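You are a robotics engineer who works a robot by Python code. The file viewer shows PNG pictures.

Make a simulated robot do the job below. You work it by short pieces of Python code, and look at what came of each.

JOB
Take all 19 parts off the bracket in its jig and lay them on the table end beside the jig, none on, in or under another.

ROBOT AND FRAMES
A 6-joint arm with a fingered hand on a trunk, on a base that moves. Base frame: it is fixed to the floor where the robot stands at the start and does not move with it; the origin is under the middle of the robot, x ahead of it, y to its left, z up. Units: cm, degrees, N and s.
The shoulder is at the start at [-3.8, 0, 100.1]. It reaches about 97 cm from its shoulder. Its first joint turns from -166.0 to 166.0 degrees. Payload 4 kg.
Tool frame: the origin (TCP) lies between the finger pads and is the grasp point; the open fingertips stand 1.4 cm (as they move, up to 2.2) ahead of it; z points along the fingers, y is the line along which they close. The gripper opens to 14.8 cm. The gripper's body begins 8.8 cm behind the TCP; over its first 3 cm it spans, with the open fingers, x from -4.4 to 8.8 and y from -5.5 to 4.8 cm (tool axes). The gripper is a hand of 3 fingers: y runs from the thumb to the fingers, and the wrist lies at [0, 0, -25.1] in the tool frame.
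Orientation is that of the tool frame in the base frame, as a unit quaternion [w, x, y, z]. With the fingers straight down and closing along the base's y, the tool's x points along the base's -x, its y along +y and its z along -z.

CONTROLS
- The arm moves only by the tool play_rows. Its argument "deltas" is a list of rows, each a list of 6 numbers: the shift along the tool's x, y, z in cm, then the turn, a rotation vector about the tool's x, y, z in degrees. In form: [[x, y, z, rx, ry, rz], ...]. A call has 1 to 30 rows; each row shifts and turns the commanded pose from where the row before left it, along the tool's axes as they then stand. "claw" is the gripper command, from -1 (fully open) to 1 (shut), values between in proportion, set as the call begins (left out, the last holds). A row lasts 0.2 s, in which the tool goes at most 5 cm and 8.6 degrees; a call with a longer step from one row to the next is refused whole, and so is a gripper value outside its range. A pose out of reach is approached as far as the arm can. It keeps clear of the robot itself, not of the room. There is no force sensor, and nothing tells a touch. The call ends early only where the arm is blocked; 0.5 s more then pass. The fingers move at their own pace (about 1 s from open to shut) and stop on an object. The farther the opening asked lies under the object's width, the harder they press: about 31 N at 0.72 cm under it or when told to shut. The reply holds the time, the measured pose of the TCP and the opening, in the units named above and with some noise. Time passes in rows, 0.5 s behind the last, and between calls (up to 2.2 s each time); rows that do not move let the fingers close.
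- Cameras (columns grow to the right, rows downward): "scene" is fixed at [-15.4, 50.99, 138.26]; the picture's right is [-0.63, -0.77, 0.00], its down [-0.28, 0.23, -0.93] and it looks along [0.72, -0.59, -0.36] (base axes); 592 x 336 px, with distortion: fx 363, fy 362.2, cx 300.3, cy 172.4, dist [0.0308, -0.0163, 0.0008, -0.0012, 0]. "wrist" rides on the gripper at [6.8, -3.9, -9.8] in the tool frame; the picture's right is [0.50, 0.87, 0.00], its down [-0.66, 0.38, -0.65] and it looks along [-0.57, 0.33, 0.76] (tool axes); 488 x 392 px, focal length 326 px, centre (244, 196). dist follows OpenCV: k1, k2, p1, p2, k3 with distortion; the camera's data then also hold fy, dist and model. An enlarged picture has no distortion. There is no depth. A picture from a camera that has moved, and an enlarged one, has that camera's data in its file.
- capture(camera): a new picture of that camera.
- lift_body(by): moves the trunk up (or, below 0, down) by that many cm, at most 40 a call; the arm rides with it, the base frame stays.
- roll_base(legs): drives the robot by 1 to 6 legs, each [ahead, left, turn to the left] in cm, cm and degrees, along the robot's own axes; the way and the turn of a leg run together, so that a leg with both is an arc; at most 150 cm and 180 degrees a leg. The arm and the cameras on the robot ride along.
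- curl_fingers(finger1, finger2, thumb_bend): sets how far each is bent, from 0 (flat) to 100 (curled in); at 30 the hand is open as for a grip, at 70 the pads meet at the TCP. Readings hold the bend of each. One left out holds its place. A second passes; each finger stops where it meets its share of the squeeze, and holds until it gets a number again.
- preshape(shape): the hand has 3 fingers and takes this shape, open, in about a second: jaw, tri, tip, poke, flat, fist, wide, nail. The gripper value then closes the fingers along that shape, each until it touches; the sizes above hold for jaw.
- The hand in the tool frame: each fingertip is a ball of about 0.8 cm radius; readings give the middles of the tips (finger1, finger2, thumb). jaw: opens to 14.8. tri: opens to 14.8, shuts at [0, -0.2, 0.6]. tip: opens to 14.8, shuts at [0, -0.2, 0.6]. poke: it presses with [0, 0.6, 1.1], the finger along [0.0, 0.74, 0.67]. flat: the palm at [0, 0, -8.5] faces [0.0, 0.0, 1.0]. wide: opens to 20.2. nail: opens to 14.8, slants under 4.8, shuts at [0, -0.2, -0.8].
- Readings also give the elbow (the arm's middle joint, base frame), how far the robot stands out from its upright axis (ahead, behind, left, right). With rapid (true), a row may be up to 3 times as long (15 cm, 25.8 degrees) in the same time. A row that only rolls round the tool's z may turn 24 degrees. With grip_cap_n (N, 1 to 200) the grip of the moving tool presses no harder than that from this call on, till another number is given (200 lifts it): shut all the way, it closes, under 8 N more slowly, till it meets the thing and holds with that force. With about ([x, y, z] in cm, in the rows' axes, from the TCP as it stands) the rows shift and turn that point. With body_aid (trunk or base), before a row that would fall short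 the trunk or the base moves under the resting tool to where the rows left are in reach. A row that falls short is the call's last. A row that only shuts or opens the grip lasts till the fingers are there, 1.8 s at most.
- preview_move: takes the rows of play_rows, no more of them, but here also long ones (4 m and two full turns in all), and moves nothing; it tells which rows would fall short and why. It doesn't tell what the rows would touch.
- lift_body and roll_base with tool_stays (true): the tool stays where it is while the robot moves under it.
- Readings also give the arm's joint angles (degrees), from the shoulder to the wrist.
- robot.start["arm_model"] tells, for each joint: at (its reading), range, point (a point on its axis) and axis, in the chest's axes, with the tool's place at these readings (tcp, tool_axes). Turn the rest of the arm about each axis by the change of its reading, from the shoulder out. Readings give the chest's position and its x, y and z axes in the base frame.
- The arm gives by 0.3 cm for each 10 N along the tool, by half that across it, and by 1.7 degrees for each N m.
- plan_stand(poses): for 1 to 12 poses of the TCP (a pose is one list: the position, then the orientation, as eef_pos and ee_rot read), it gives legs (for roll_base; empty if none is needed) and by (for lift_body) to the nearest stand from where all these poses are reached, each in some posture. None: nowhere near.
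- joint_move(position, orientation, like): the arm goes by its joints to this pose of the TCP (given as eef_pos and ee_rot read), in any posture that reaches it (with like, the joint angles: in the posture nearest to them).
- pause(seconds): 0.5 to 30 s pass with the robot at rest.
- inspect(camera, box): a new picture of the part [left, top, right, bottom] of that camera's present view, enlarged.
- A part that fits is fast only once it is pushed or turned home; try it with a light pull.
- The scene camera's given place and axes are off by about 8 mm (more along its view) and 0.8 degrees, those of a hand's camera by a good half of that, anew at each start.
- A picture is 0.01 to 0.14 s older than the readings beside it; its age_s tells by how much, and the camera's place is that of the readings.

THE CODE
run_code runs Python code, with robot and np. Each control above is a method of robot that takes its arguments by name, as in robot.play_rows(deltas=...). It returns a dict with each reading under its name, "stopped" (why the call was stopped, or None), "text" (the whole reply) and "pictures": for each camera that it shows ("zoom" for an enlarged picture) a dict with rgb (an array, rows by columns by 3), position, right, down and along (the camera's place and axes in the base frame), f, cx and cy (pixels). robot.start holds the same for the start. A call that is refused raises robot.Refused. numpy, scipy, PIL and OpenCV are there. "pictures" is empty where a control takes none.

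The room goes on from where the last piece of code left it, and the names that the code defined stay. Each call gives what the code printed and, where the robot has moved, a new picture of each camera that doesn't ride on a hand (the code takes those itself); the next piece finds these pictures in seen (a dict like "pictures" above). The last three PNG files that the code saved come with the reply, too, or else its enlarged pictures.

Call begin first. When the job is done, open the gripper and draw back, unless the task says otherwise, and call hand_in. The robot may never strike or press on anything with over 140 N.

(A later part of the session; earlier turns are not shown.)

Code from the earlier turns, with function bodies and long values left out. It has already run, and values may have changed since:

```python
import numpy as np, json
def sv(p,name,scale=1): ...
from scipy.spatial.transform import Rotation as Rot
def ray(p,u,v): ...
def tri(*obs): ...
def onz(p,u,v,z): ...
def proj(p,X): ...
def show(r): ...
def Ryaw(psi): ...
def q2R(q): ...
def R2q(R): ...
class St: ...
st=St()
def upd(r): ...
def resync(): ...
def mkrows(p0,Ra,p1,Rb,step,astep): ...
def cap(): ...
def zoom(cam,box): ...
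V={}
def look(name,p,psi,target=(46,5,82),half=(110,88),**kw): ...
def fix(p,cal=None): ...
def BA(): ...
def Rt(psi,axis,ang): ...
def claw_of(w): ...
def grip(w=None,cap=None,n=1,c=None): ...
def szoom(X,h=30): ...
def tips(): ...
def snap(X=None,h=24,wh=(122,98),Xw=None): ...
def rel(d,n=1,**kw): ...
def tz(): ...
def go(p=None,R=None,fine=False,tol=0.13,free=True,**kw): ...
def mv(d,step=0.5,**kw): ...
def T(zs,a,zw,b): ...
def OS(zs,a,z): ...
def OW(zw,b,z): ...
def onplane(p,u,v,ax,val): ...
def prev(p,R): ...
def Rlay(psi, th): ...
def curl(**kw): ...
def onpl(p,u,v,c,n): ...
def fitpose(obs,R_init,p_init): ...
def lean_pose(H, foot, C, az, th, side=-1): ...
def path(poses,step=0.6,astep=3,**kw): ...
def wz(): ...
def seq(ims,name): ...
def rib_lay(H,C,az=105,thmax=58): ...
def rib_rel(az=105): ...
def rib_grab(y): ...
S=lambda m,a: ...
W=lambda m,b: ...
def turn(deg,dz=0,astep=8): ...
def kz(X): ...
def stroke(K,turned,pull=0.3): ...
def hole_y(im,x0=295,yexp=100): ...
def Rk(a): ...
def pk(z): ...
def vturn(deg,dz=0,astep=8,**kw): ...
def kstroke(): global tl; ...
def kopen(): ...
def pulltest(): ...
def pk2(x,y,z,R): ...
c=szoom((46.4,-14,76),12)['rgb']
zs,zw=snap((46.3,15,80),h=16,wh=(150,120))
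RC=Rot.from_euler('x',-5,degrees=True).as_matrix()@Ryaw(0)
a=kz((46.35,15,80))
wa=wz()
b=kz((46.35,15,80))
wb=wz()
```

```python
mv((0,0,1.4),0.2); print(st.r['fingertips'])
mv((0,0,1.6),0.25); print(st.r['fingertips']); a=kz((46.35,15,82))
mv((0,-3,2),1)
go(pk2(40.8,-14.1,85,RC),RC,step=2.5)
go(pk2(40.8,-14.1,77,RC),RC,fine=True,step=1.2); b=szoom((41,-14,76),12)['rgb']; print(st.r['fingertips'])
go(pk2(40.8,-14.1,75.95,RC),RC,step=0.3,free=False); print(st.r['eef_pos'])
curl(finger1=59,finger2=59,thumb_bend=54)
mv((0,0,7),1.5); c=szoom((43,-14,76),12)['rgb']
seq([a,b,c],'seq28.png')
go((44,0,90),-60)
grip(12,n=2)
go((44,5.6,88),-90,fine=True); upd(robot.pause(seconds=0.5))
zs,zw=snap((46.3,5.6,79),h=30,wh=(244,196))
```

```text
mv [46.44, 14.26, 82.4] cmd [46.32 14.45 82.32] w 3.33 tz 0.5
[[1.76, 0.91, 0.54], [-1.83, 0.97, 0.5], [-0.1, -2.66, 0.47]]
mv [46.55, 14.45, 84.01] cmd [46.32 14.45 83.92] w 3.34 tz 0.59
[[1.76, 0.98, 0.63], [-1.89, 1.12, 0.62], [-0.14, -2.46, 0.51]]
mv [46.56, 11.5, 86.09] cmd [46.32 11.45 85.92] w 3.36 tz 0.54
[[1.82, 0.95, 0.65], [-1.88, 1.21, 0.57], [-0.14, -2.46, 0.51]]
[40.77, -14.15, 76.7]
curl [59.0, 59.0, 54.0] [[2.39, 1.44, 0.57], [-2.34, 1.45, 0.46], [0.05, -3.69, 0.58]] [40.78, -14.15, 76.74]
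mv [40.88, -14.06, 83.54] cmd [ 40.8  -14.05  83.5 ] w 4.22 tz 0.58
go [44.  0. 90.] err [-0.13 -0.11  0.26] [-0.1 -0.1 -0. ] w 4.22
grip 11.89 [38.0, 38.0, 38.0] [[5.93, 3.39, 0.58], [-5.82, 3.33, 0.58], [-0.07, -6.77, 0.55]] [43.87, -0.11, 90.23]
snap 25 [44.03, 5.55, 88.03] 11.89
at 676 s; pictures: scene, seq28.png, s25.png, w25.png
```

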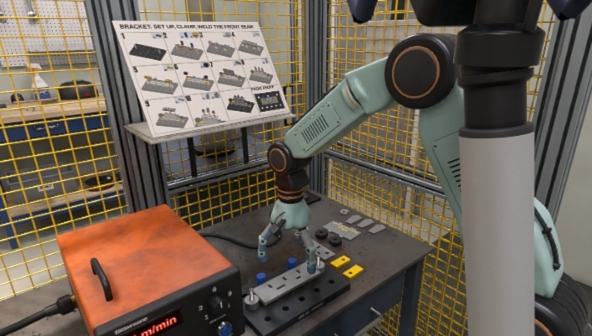

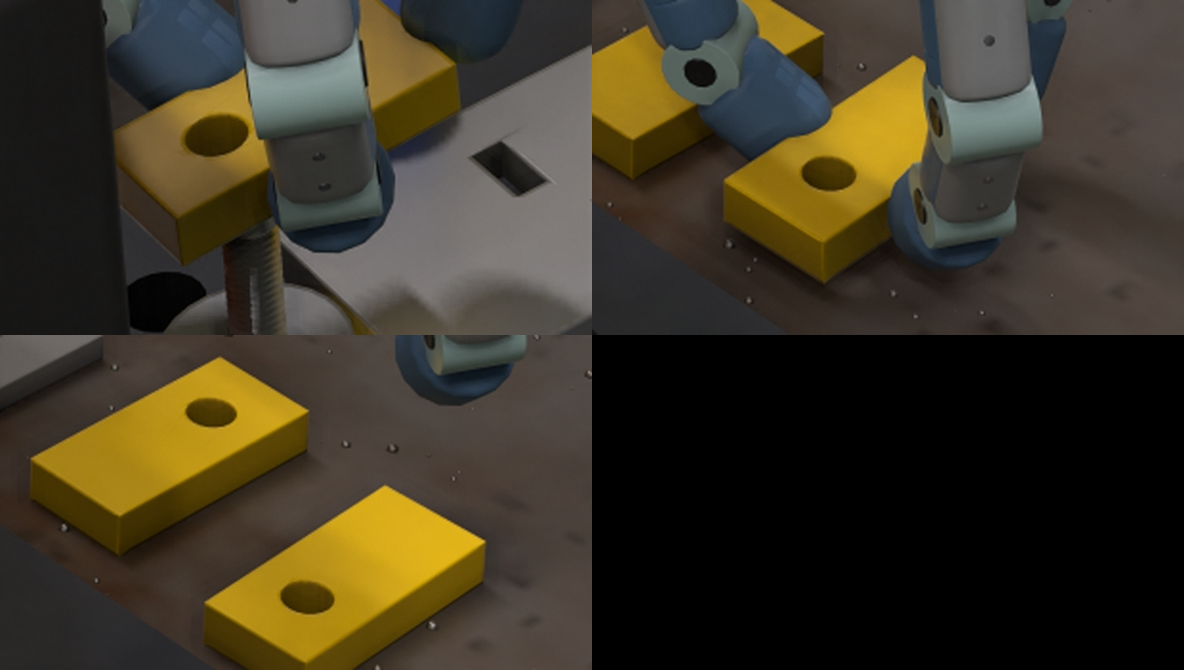

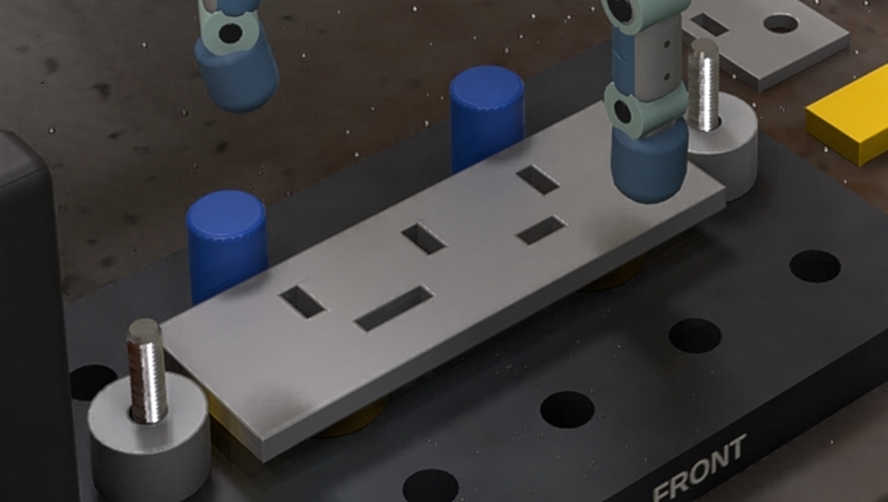

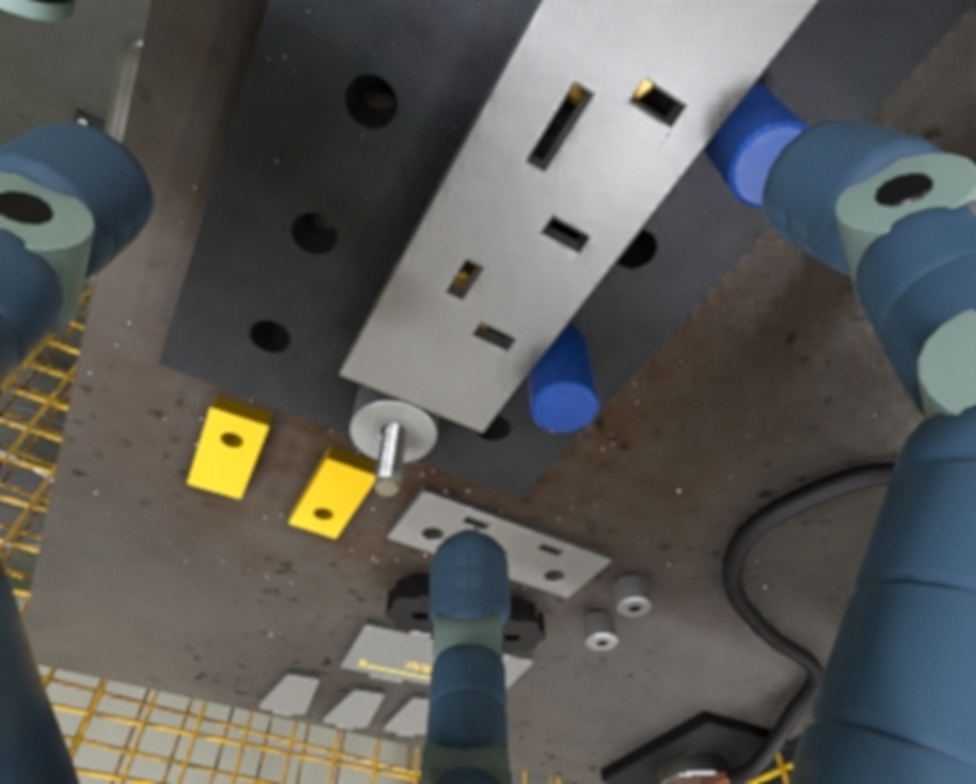

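```python
grip(4.2,n=2)
PR=(50.63,0.6)
go((*PR,86),-30)
go((*PR,83),-30,fine=True,step=1.5)
go((*PR,80.58),-30,fine=True,step=0.6); print(tips())
grip(c=1,cap=15,n=2); print(tips()); pg=np.array(st.r['eef_pos']); wa=wz()
mv((0,0,0.5),0.15); wb=wz()
mv((0,0,1.0),0.25); wc=wz()
seq([wa,wb,wc],'seq29.png')
zs=szoom((*PR,80),14); sv(zs,'p1.png',1.5)
```

```text
grip 4.21 [59.0, 59.0, 58.0] [[2.46, 1.39, 0.69], [-2.45, 1.45, 0.6], [0.02, -2.93, 0.63]] [44.03, 5.55, 88.03]
[[49.32  3.16 79.92]
 [53.57  0.67 79.95]
 [49.23 -1.88 79.92]]
grip 1.88 [65.0, 66.0, 65.0] [[1.59, 0.93, 0.61], [-1.43, 0.82, 0.66], [0.0, -1.55, 0.52]] [50.72, 0.61, 80.54]
[[49.81  2.22 79.95]
 [52.37  0.61 79.88]
 [49.94 -0.73 80.01]]
mv [50.51, 0.52, 80.95] cmd [50.63  0.6  81.08] w 1.83 tz 0.6
mv [50.55, 0.64, 81.96] cmd [50.63  0.6  82.08] w 1.83 tz 0.6
at 687 s; pictures: scene, seq29.png, p1.png
```

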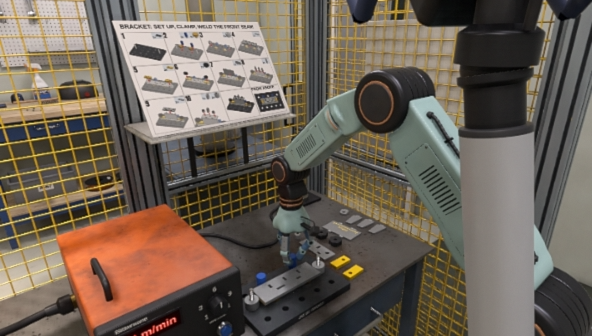

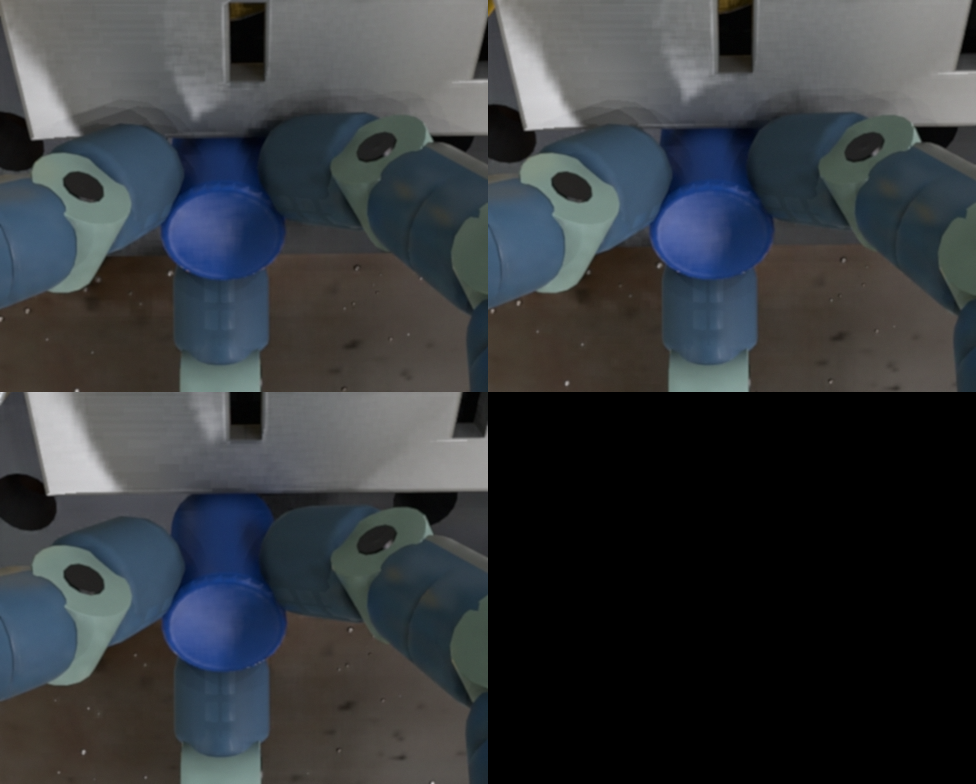

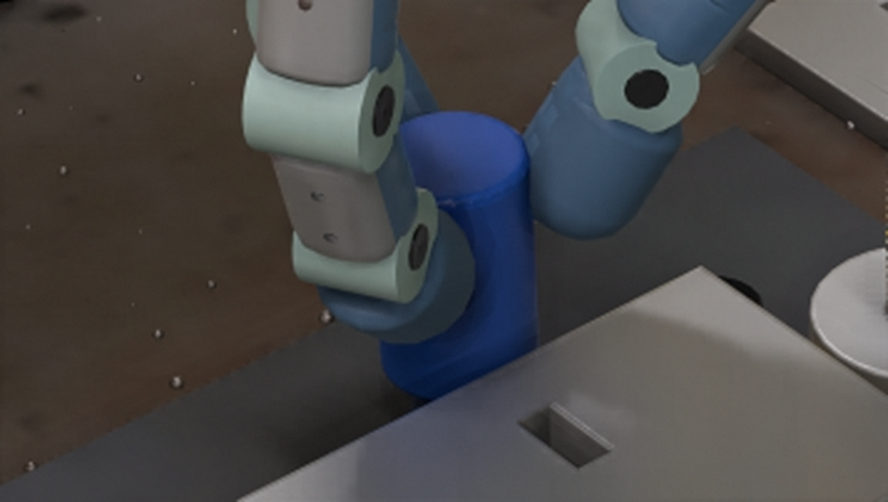

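```python
mv((0,0,1.5),0.3); mv((0,0,5),1.0)
go((49.8,-21.5,86),-30,step=2.5); upd(robot.pause(seconds=0.5))
zs,zw=snap(st.p+[0,0,-2.5],h=14); print(st.r['fingertips'])
```

```text
mv [50.48, 0.42, 83.55] cmd [50.63  0.6  83.58] w 1.83 tz 0.6
mv [50.47, 0.56, 88.5] cmd [50.63  0.6  88.58] w 1.83 tz 0.6
go [ 49.8 -21.5  86. ] err [ 0.09 -0.13 -0.28] [ 0.5  0.1 -0.1] w 1.83
snap 26 [49.88, -21.61, 85.76] 1.83
[[1.59, 0.93, 0.61], [-1.45, 0.89, 0.66], [0.0, -1.55, 0.52]]
at 693 s; pictures: scene, s26.png, w26.png
```

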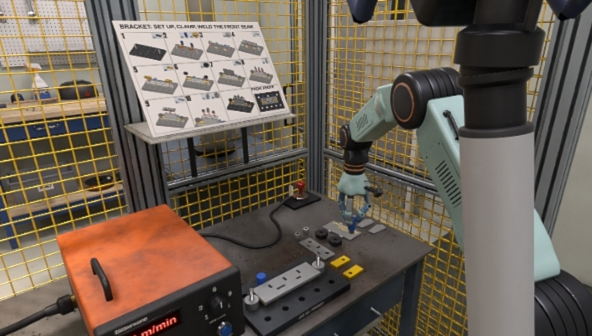

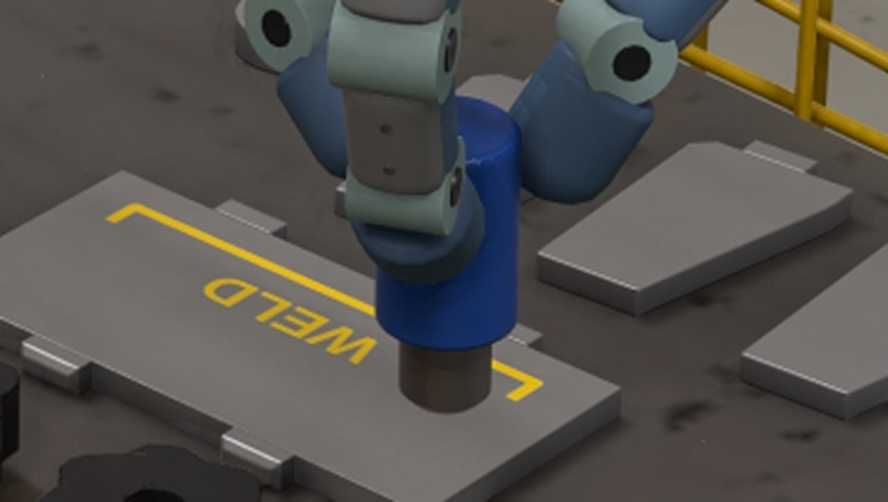

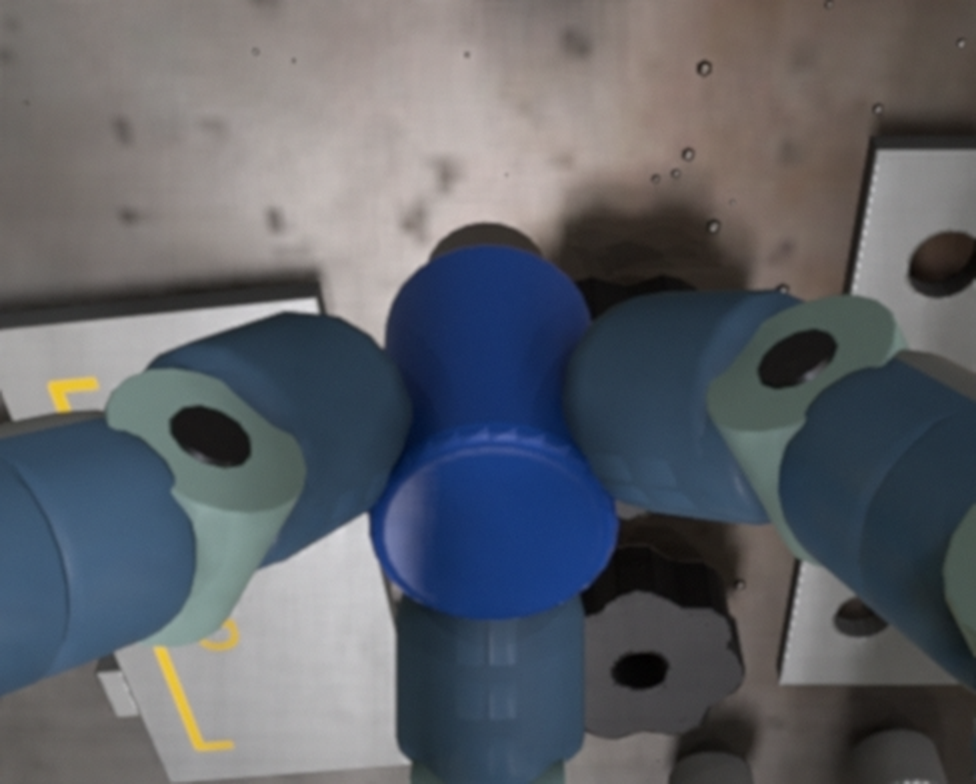

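```python
print(T(zs,(446,391),zw,(486,270)),st.r['eef_pos'])
def stand(x,y,dz,psi,w_rel,up=7):
    go((x,y,75.1+dz+1.0),psi,fine=True,step=1.2,tol=0.11)
    go((x,y,75.1+dz-0.05),psi,step=0.25,free=False); print('down',st.r['eef_pos'],'cmd z',round(st.p[2],2))
    a=wz()
    grip(w_rel,n=3); b=wz()
    mv((0,0,2),0.5); mv((0,0,up-2),1.5)
    return a,b
a,b=stand(49.6,-21.5,5.0,-30,3.9)
zs=szoom((49.6,-21.5,78),14); sv(zs,'p2.png',1.5); seq([a,b],'seq30.png')
```

```text
(array([ 49.79, -21.62,  80.76]), [0.07, 0.07]) [49.88, -21.61, 85.76]
go [ 49.6 -21.5  81.1] err [-0.1  -0.16 -0.38] [ 0.4  0.2 -0.1] w 1.83
down [49.64, -21.45, 80.24] cmd z 80.05
grip 4.14 [60.0, 59.0, 59.0] [[2.4, 1.42, 0.51], [-2.41, 1.33, 0.59], [-0.04, -2.82, 0.51]] [49.65, -21.44, 80.25]
mv [49.59, -21.4, 82.31] cmd [ 49.6  -21.5   82.05] w 4.14 tz 0.54
mv [49.47, -21.46, 87.19] cmd [ 49.6  -21.5   87.05] w 4.14 tz 0.54
at 699 s; pictures: scene, p2.png, seq30.png
```

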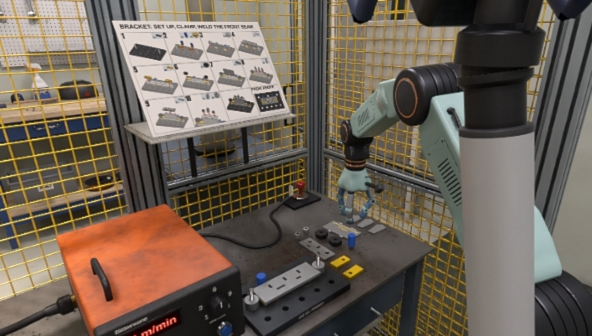

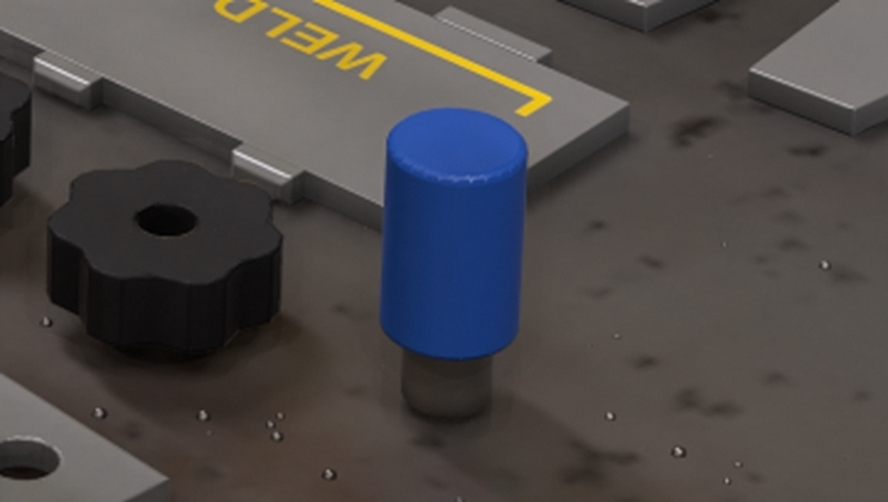

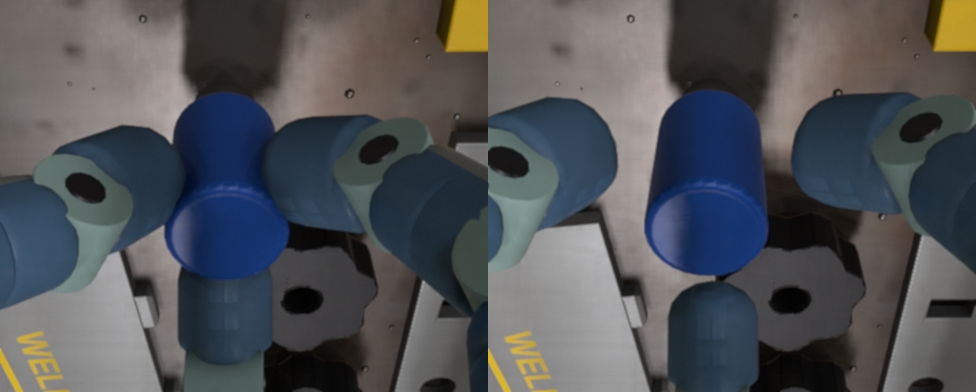

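```python
PL=(50.62,10.6)
go((*PL,87),-30)
go((*PL,83),-30,fine=True,step=1.5)
go((*PL,80.58),-30,fine=True,step=0.6); print(tips())
grip(c=1,cap=15,n=2); pg=np.array(st.r['eef_pos'])
mv((0,0,0.5),0.15); mv((0,0,2.5),0.3); mv((0,0,6),1.0)
go((50.1,-28.4,89),-30,step=2.5)
go((50.1,-28.4,84),-30,step=1.5); upd(robot.pause(seconds=0.5))
zs,zw=snap(st.p+[0,0,-2.5],h=14); print(st.r['fingertips'],pg)
```

```text
[[49.3  13.01 79.98]
 [53.41 10.52 79.91]
 [49.28  8.12 80.01]]
grip 1.9 [65.0, 65.0, 65.0] [[1.48, 0.85, 0.67], [-1.45, 0.79, 0.68], [0.03, -1.75, 0.57]] [50.64, 10.58, 80.48]
mv [50.49, 10.55, 81.09] cmd [50.62 10.6  81.08] w 1.91 tz 0.59
mv [50.53, 10.4, 83.67] cmd [50.62 10.6  83.58] w 1.93 tz 0.58
mv [50.5, 10.66, 89.73] cmd [50.62 10.6  89.58] w 1.96 tz 0.59
snap 27 [50.0, -28.59, 84.12] 1.96
[[1.47, 0.87, 0.59], [-1.49, 0.95, 0.61], [-0.04, -1.61, 0.56]] [50.64 10.58 80.48]
at 717 s; pictures: scene, s27.png, w27.png
```

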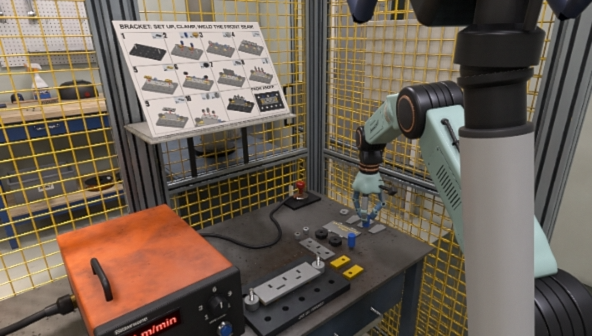

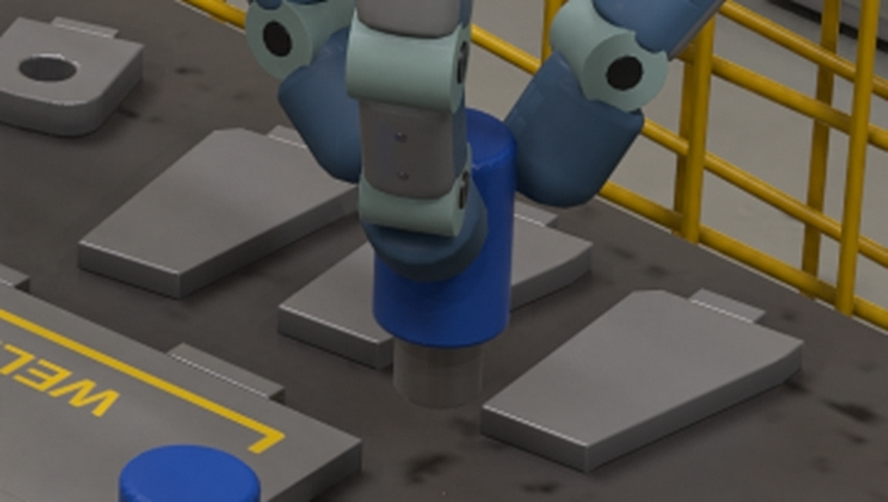

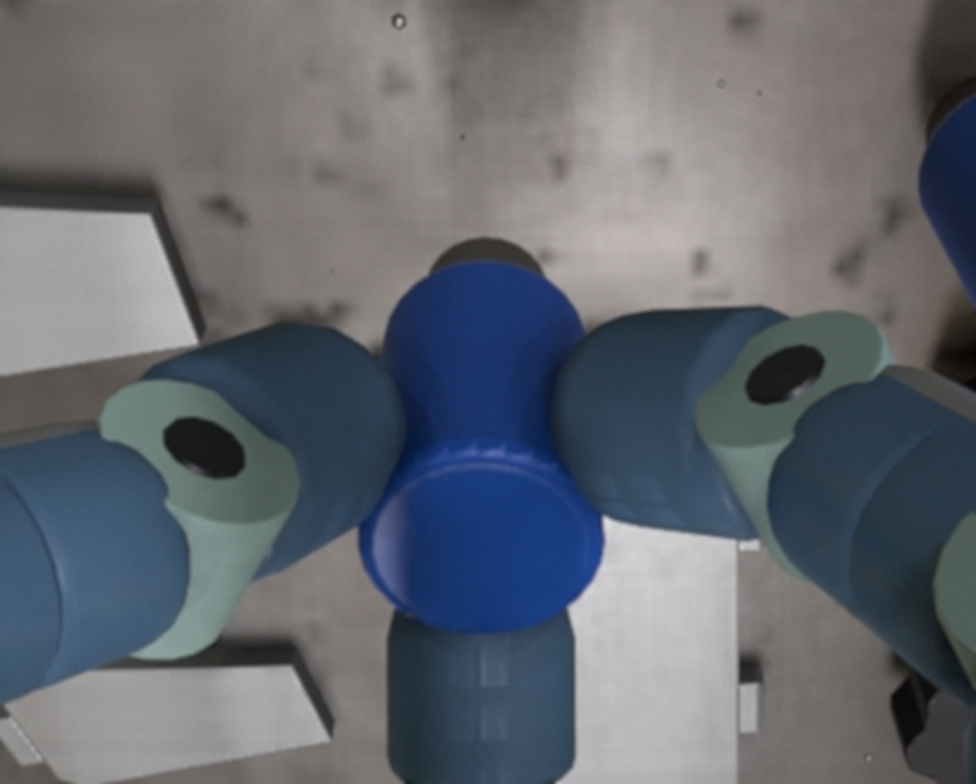

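```python
a,b=stand(50.0,-28.3,4.97,-30,3.9,up=9)
zs=szoom((49.6,-25,78),14); sv(zs,'p3.png',1.5)
go((47.6,-2,89),-70)
grip(10.8,n=2)
go((47.6,5.6,84),-90,fine=True)
go((47.6,5.6,79.0),-90,fine=True,step=0.8); print(tips())
grip(c=1,cap=28,n=3); print(tips()); pg=np.array(st.r['eef_pos'])
zs,zw=snap((46.3,5.6,79),h=26,wh=(244,196))
```

```text
down [49.99, -28.38, 80.21] cmd z 80.02
grip 4.04 [59.0, 60.0, 59.0] [[2.38, 1.53, 0.61], [-2.38, 1.41, 0.55], [-0.05, -2.8, 0.59]] [50.08, -28.42, 79.97]
mv [50.15, -28.32, 81.95] cmd [ 50.   -28.3   82.02] w 4.05 tz 0.58
mv [50.07, -28.33, 89.11] cmd [ 50.   -28.3   89.02] w 4.05 tz 0.58
grip 10.57 [41.0, 41.0, 42.0] [[5.35, 3.1, 0.61], [-5.3, 3.11, 0.66], [-0.08, -6.22, 0.59]] [47.47, -2.12, 89.19]
go [47.6  5.6 84. ] err [-0.15 -0.26 -0.06] [0.  0.  0.3] w 10.58
[[50.75 11.02 78.4 ]
 [50.72  0.37 78.35]
 [41.41  5.62 78.42]]
grip 6.45 [64.0, 65.0, 46.0] [[1.46, 1.7, 0.06], [-1.27, 1.77, 0.11], [-0.06, -5.25, 0.57]] [47.66, 5.67, 78.99]
[[49.36  7.13 78.92]
 [49.43  4.4  78.87]
 [42.41  5.62 78.44]]
snap 28 [47.66, 5.67, 78.99] 6.45
at 735 s; pictures: scene, p3.png, s28.png, w28.png
```

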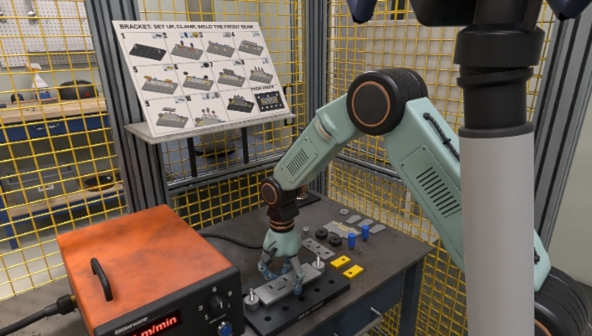

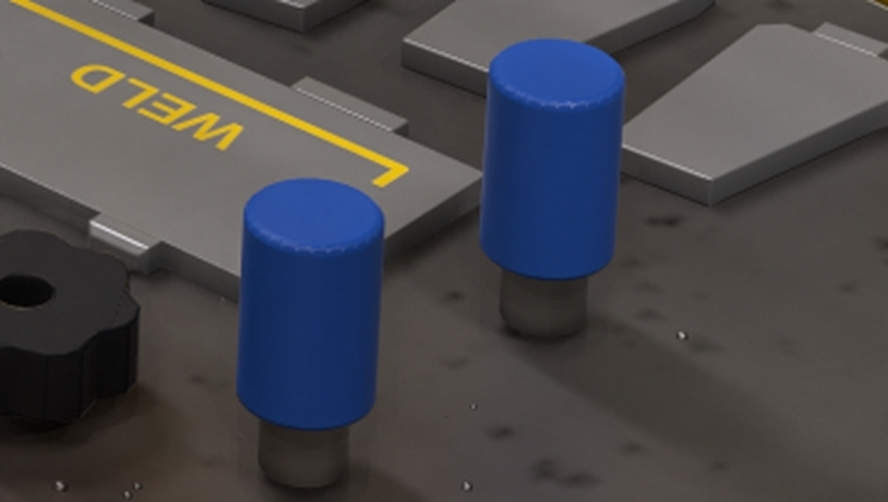

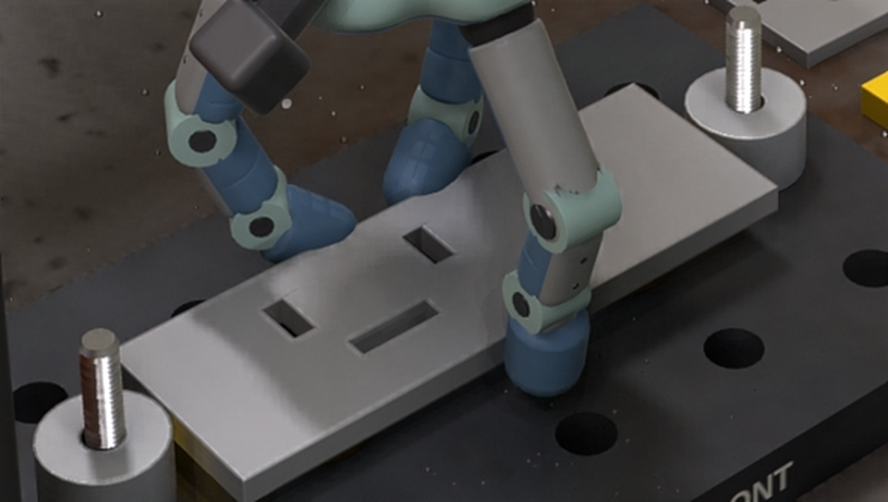

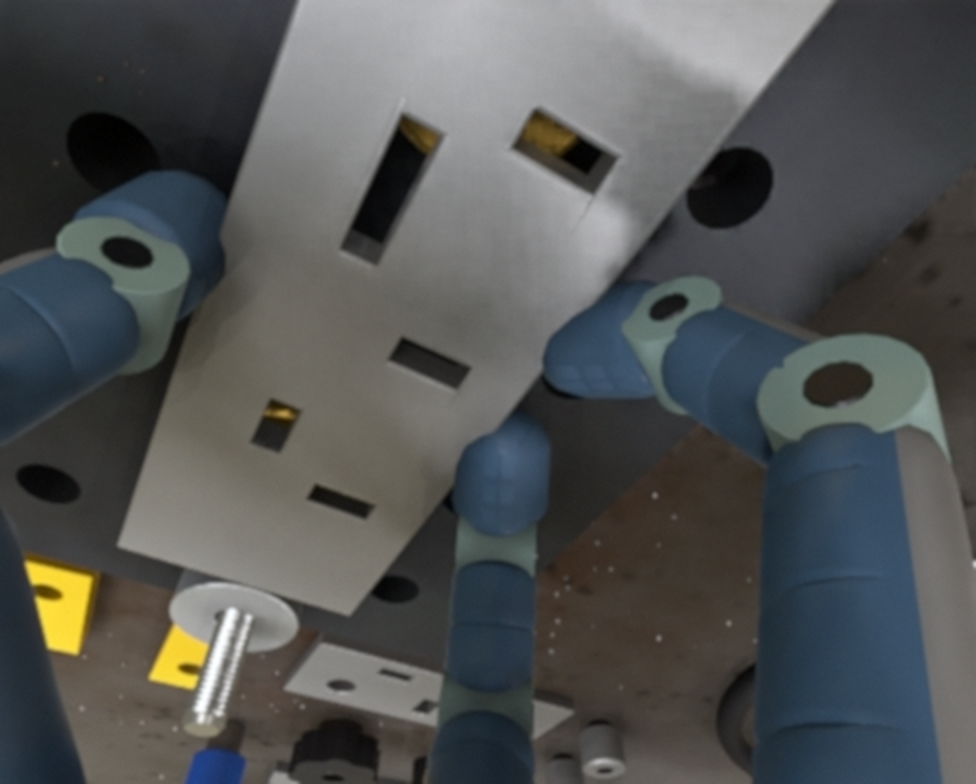

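```python
r=upd(robot.play_rows(deltas=[[0]*6]*3,claw=claw_of(10.2),grip_cap_n=20)); print(tips())
go((47.5,5.6,78.85),-90,fine=True,step=0.4); print(tips())
curl(finger1=58,finger2=58,thumb_bend=58); print(tips())
upd(robot.pause(seconds=0.5)); print(st.r['bend'],st.r['fingertips']); pg=np.array(st.r['eef_pos'])
mv((0,0,0.5),0.12); print(st.r['bend'],st.r['fingertips'])
zs,zw=snap((46.3,5.6,79),h=26,wh=(244,196))
```

```text
[[50.6  10.72 78.41]
 [50.5   0.49 78.37]
 [41.75  5.64 78.43]]
[[50.46 10.58 78.21]
 [50.35  0.35 78.18]
 [41.6   5.5  78.22]]
curl [48.0, 48.0, 52.0] [[3.84, 2.81, 0.72], [-3.9, 2.74, 0.72], [0.02, -4.23, 0.57]] [47.46, 5.53, 78.82]
[[50.28  9.36 78.11]
 [50.19  1.62 78.1 ]
 [43.23  5.56 78.24]]
[48.0, 48.0, 52.0] [[3.84, 2.81, 0.72], [-3.87, 2.92, 0.67], [-0.01, -4.14, 0.59]]
mv [47.4, 5.59, 79.11] cmd [47.5   5.6  79.35] w 6.45 tz 0.62
[48.0, 48.0, 53.0] [[3.96, 2.96, 0.67], [-3.95, 2.99, 0.67], [-0.04, -3.99, 0.52]]
snap 29 [47.4, 5.59, 79.11] 6.45
at 741 s; pictures: scene, s29.png, w29.png
```

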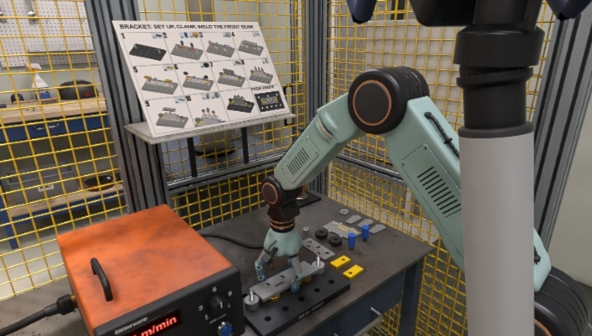

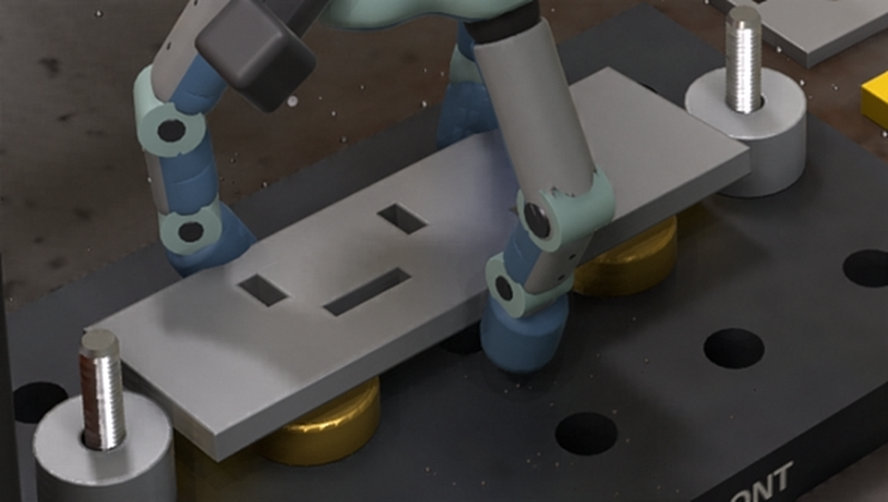

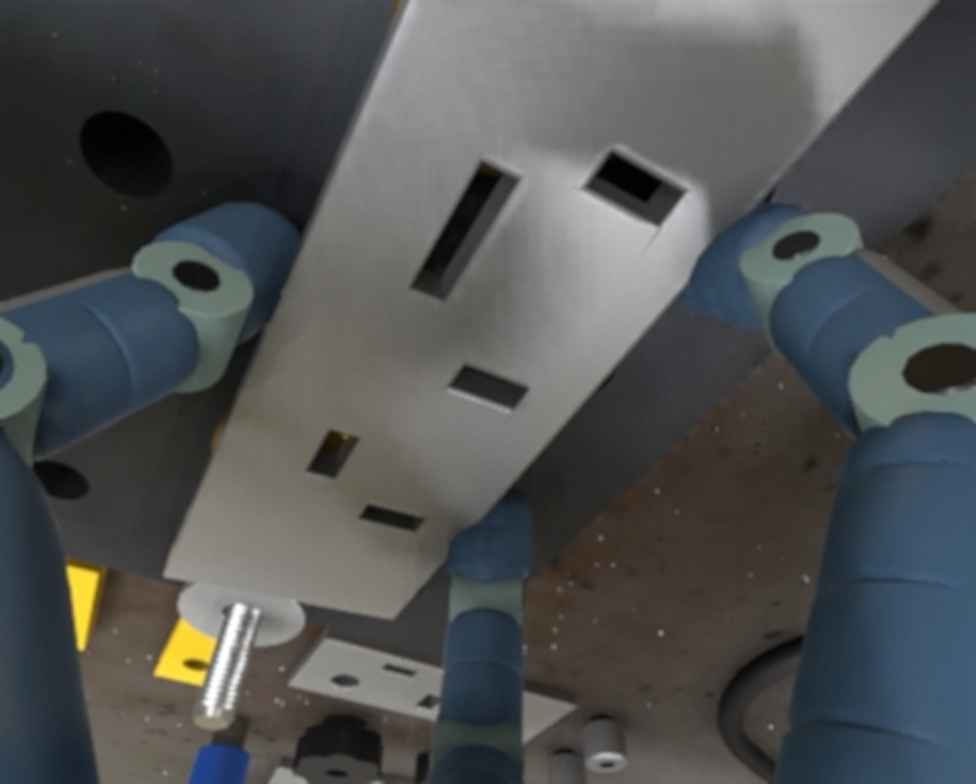

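```python
mv((0,0,0.8),0.15); print(st.r['bend'],st.r['fingertips'])
upd(robot.pause(seconds=2)); print(st.r['bend'],st.r['fingertips'])
zs,zw=snap((46.3,5.6,80),h=26,wh=(244,196))
```

```text
mv [47.6, 5.68, 80.0] cmd [47.5   5.6  80.15] w 6.45 tz 0.64
[48.0, 48.0, 53.0] [[3.96, 2.96, 0.67], [-3.9, 2.9, 0.74], [-0.04, -3.99, 0.52]]
[48.0, 48.0, 53.0] [[3.96, 2.96, 0.67], [-3.9, 2.9, 0.74], [-0.04, -3.99, 0.52]]
snap 30 [47.61, 5.67, 79.99] 6.45
at 745 s; pictures: scene, s30.png, w30.png
```

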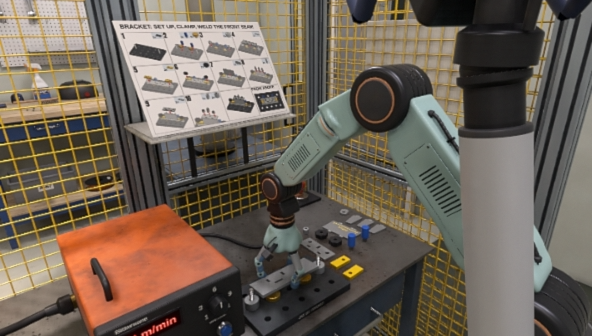

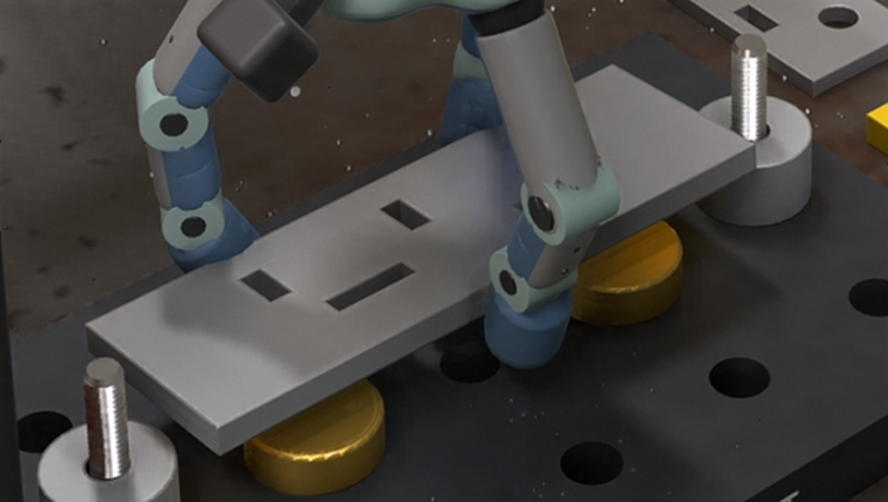

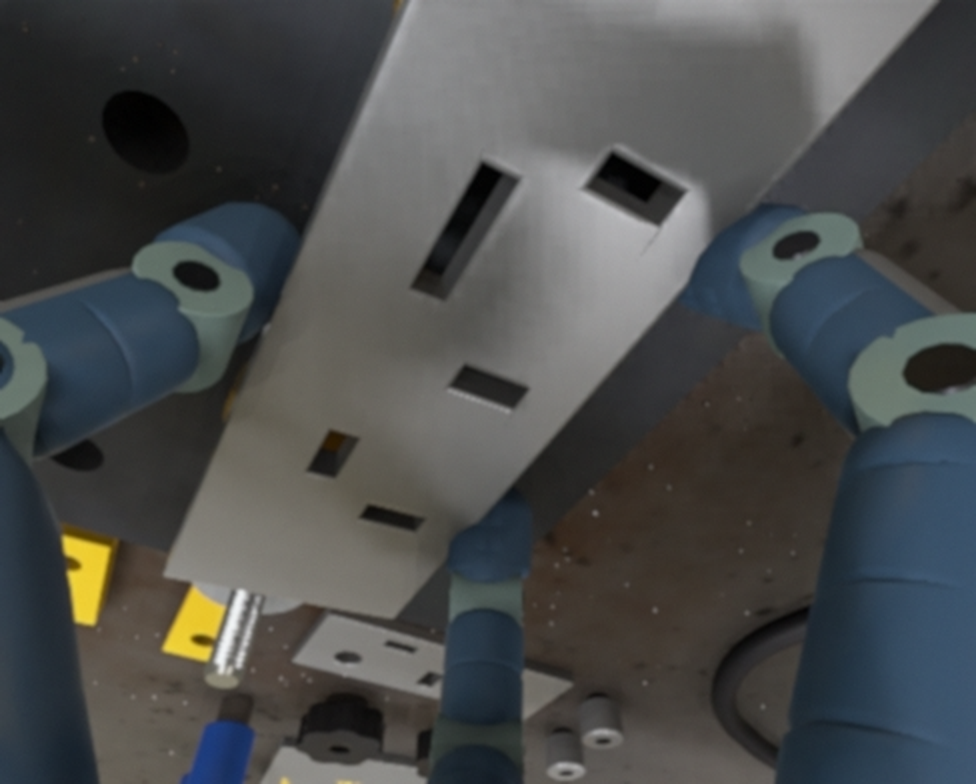

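```python
mv((0,0,3),0.5); mv((0,0,2.5),0.8)
go((41.1,-30.7,85.5),-90,step=1.5); print(st.r['fingertips'])
go((41.1,-30.7,78),-90,step=0.8,fine=True); print(st.r['fingertips'])
upd(robot.pause(seconds=0.5))
zs,zw=snap((41,-30.7,76),h=26,wh=(244,196))
```

```text
mv [47.47, 5.6, 83.16] cmd [47.5   5.6  83.15] w 6.45 tz 0.64
mv [47.54, 5.61, 85.65] cmd [47.5   5.6  85.65] w 6.41 tz 0.64
[[3.96, 2.96, 0.67], [-3.9, 2.9, 0.74], [-0.04, -3.99, 0.52]]
[[3.96, 2.96, 0.67], [-3.9, 2.9, 0.74], [-0.04, -3.99, 0.52]]
snap 31 [41.08, -30.59, 77.98] 6.41
at 756 s; pictures: scene, s31.png, w31.png
```

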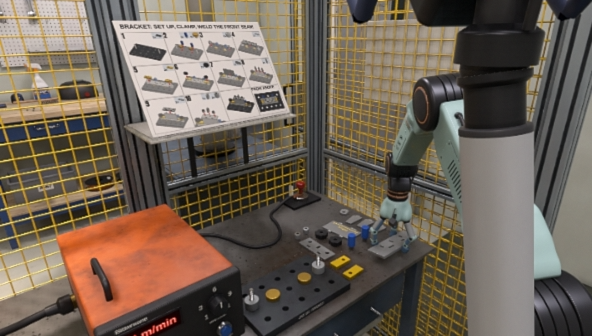

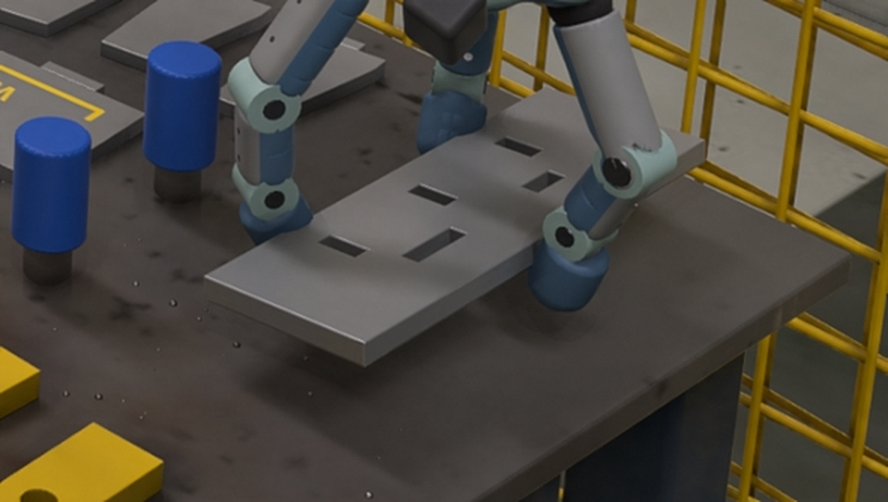

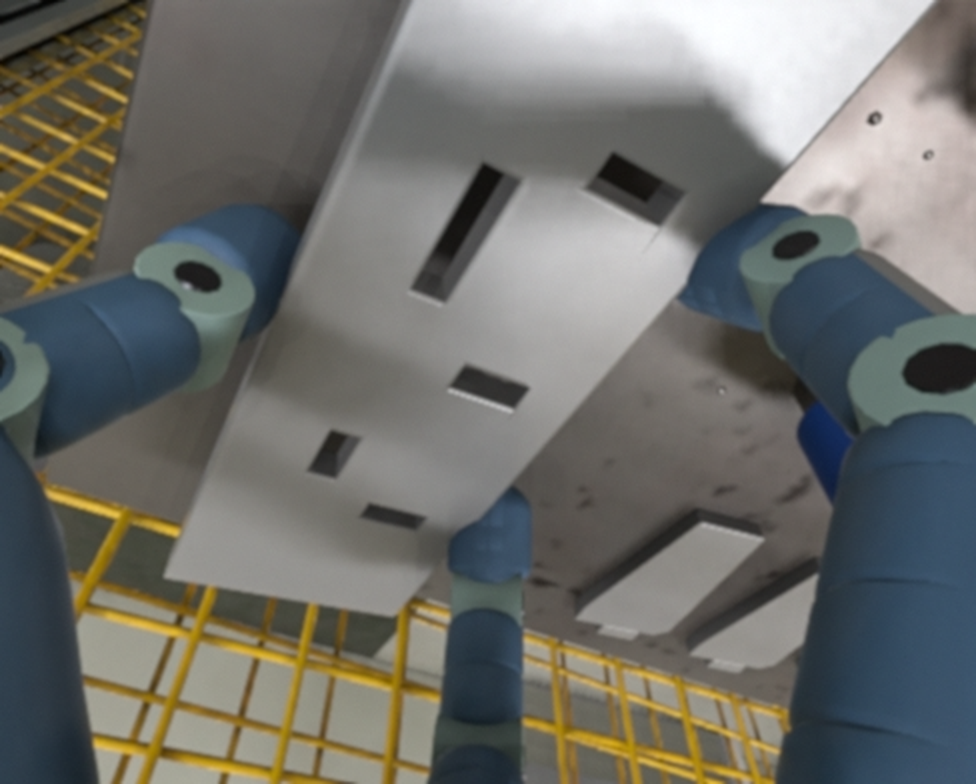

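```python
go((41.1,-30.4,76.48),-90,step=0.3,free=False); print(st.r['eef_pos'])
ims=[]
for tb in (52,50,48):
    curl(thumb_bend=tb,finger1=48,finger2=48); ims.append(szoom((41,-30.7,76),20)['rgb'])
curl(thumb_bend=47,finger1=44,finger2=44)
mv((0,0,3),0.6); mv((0,0,7),2)
ims.append(szoom((41,-30.7,76),20)['rgb'])
seq(ims,'seq31.png')
go((44,-8,88),-30)
grip(5.4,n=3)
go((46.35,-2,86),0,fine=True); upd(robot.pause(seconds=0.5))
zs,zw=snap((46,4,78),h=30,wh=(244,196))
```

```text
[40.98, -30.38, 76.68]
curl [50.0, 47.0, 53.0] [[3.68, 2.75, 0.78], [-4.55, 2.18, 0.36], [-0.04, -3.99, 0.52]] [41.17, -30.34, 77.01]
curl [48.0, 49.0, 49.0] [[4.16, 2.47, 0.59], [-4.33, 2.23, 0.46], [0.0, -4.62, 0.51]] [41.09, -30.64, 77.17]
curl [48.0, 48.0, 48.0] [[4.16, 2.47, 0.59], [-4.33, 2.23, 0.46], [0.0, -4.97, 0.59]] [41.06, -30.61, 77.03]
curl [44.0, 43.0, 47.0] [[4.94, 2.76, 0.65], [-5.02, 2.83, 0.47], [0.03, -5.07, 0.65]] [41.1, -30.33, 76.47]
mv [41.01, -30.44, 79.4] cmd [ 41.1  -30.4   79.48] w 7.75 tz 0.54
mv [40.95, -30.38, 86.53] cmd [ 41.1  -30.4   86.48] w 7.75 tz 0.54
go [44. -8. 88.] err [-0.37  0.15 -0.05] [0.1 0.3 0.2] w 7.75
grip 5.3 [55.0, 55.0, 56.0] [[3.11, 1.82, 0.6], [-3.03, 1.73, 0.63], [0.0, -3.38, 0.56]] [43.61, -7.86, 87.99]
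snap 32 [46.42, -2.05, 86.04] 5.28
at 770 s; pictures: scene, seq31.png, s32.png, w32.png
```

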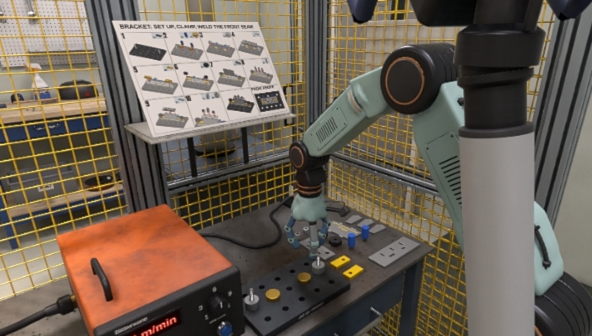

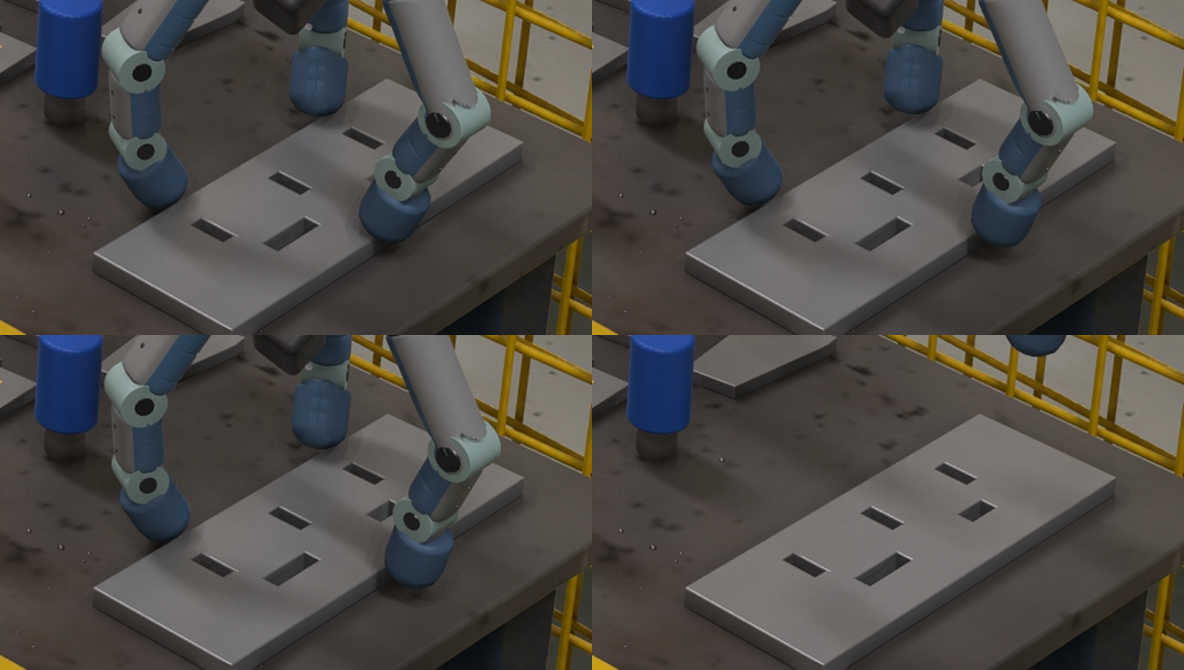

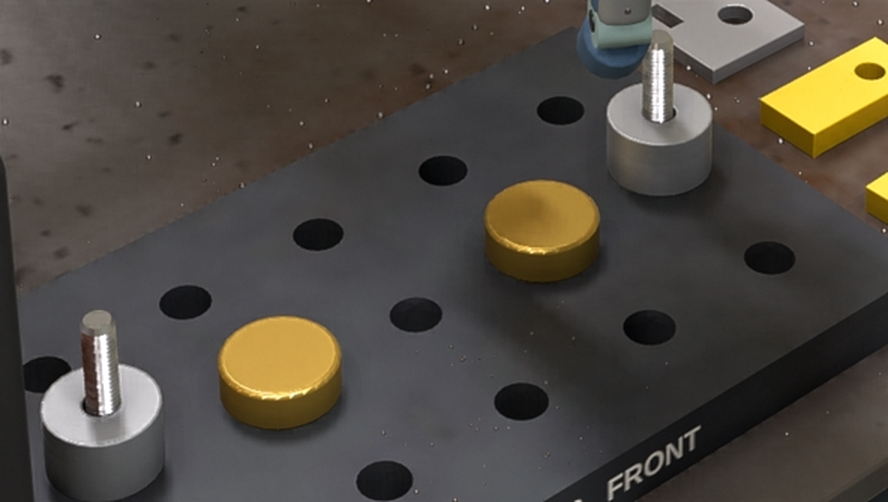

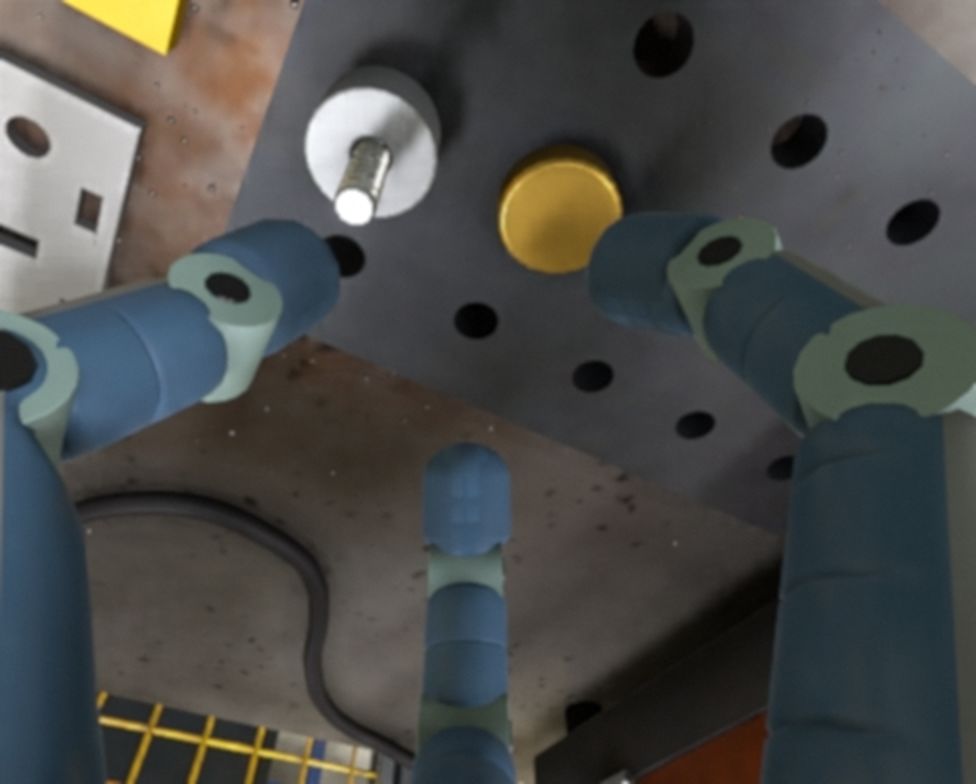

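```python
print('restR',T(zs,(542,215),zw,(561,215)),OW(zw,(499,212),78.27),OW(zw,(623,215),78.27))
print('restL',OS(zs,(280,356),78.27),OS(zs,(219,356),78.27),OS(zs,(342,356),78.27))
print('spR',T(zs,(659,116),zw,(371,152)),OW(zw,(305,150),79.05),OW(zw,(438,155),79.05))
print('spL',OS(zs,(102,405),79.05))
zt=szoom((46,-26,75),32); sv(zt,'t7.png',2); V['t7']=zt
```

```text
restR (array([45.57,  0.56, 78.22]), [0.06, 0.06]) [46.32 -1.09 78.27] [44.6   2.07 78.27]
restL [45.52 10.57 78.27] [46.66 11.93 78.27] [44.36  9.19 78.27]
spR (array([46.36, -4.98, 78.9 ]), [0.04, 0.04]) [47.07 -6.5  79.05] [45.45 -3.46 79.05]
spL [46.28 16.1  79.05]
at 770 s; pictures: t7.png
```

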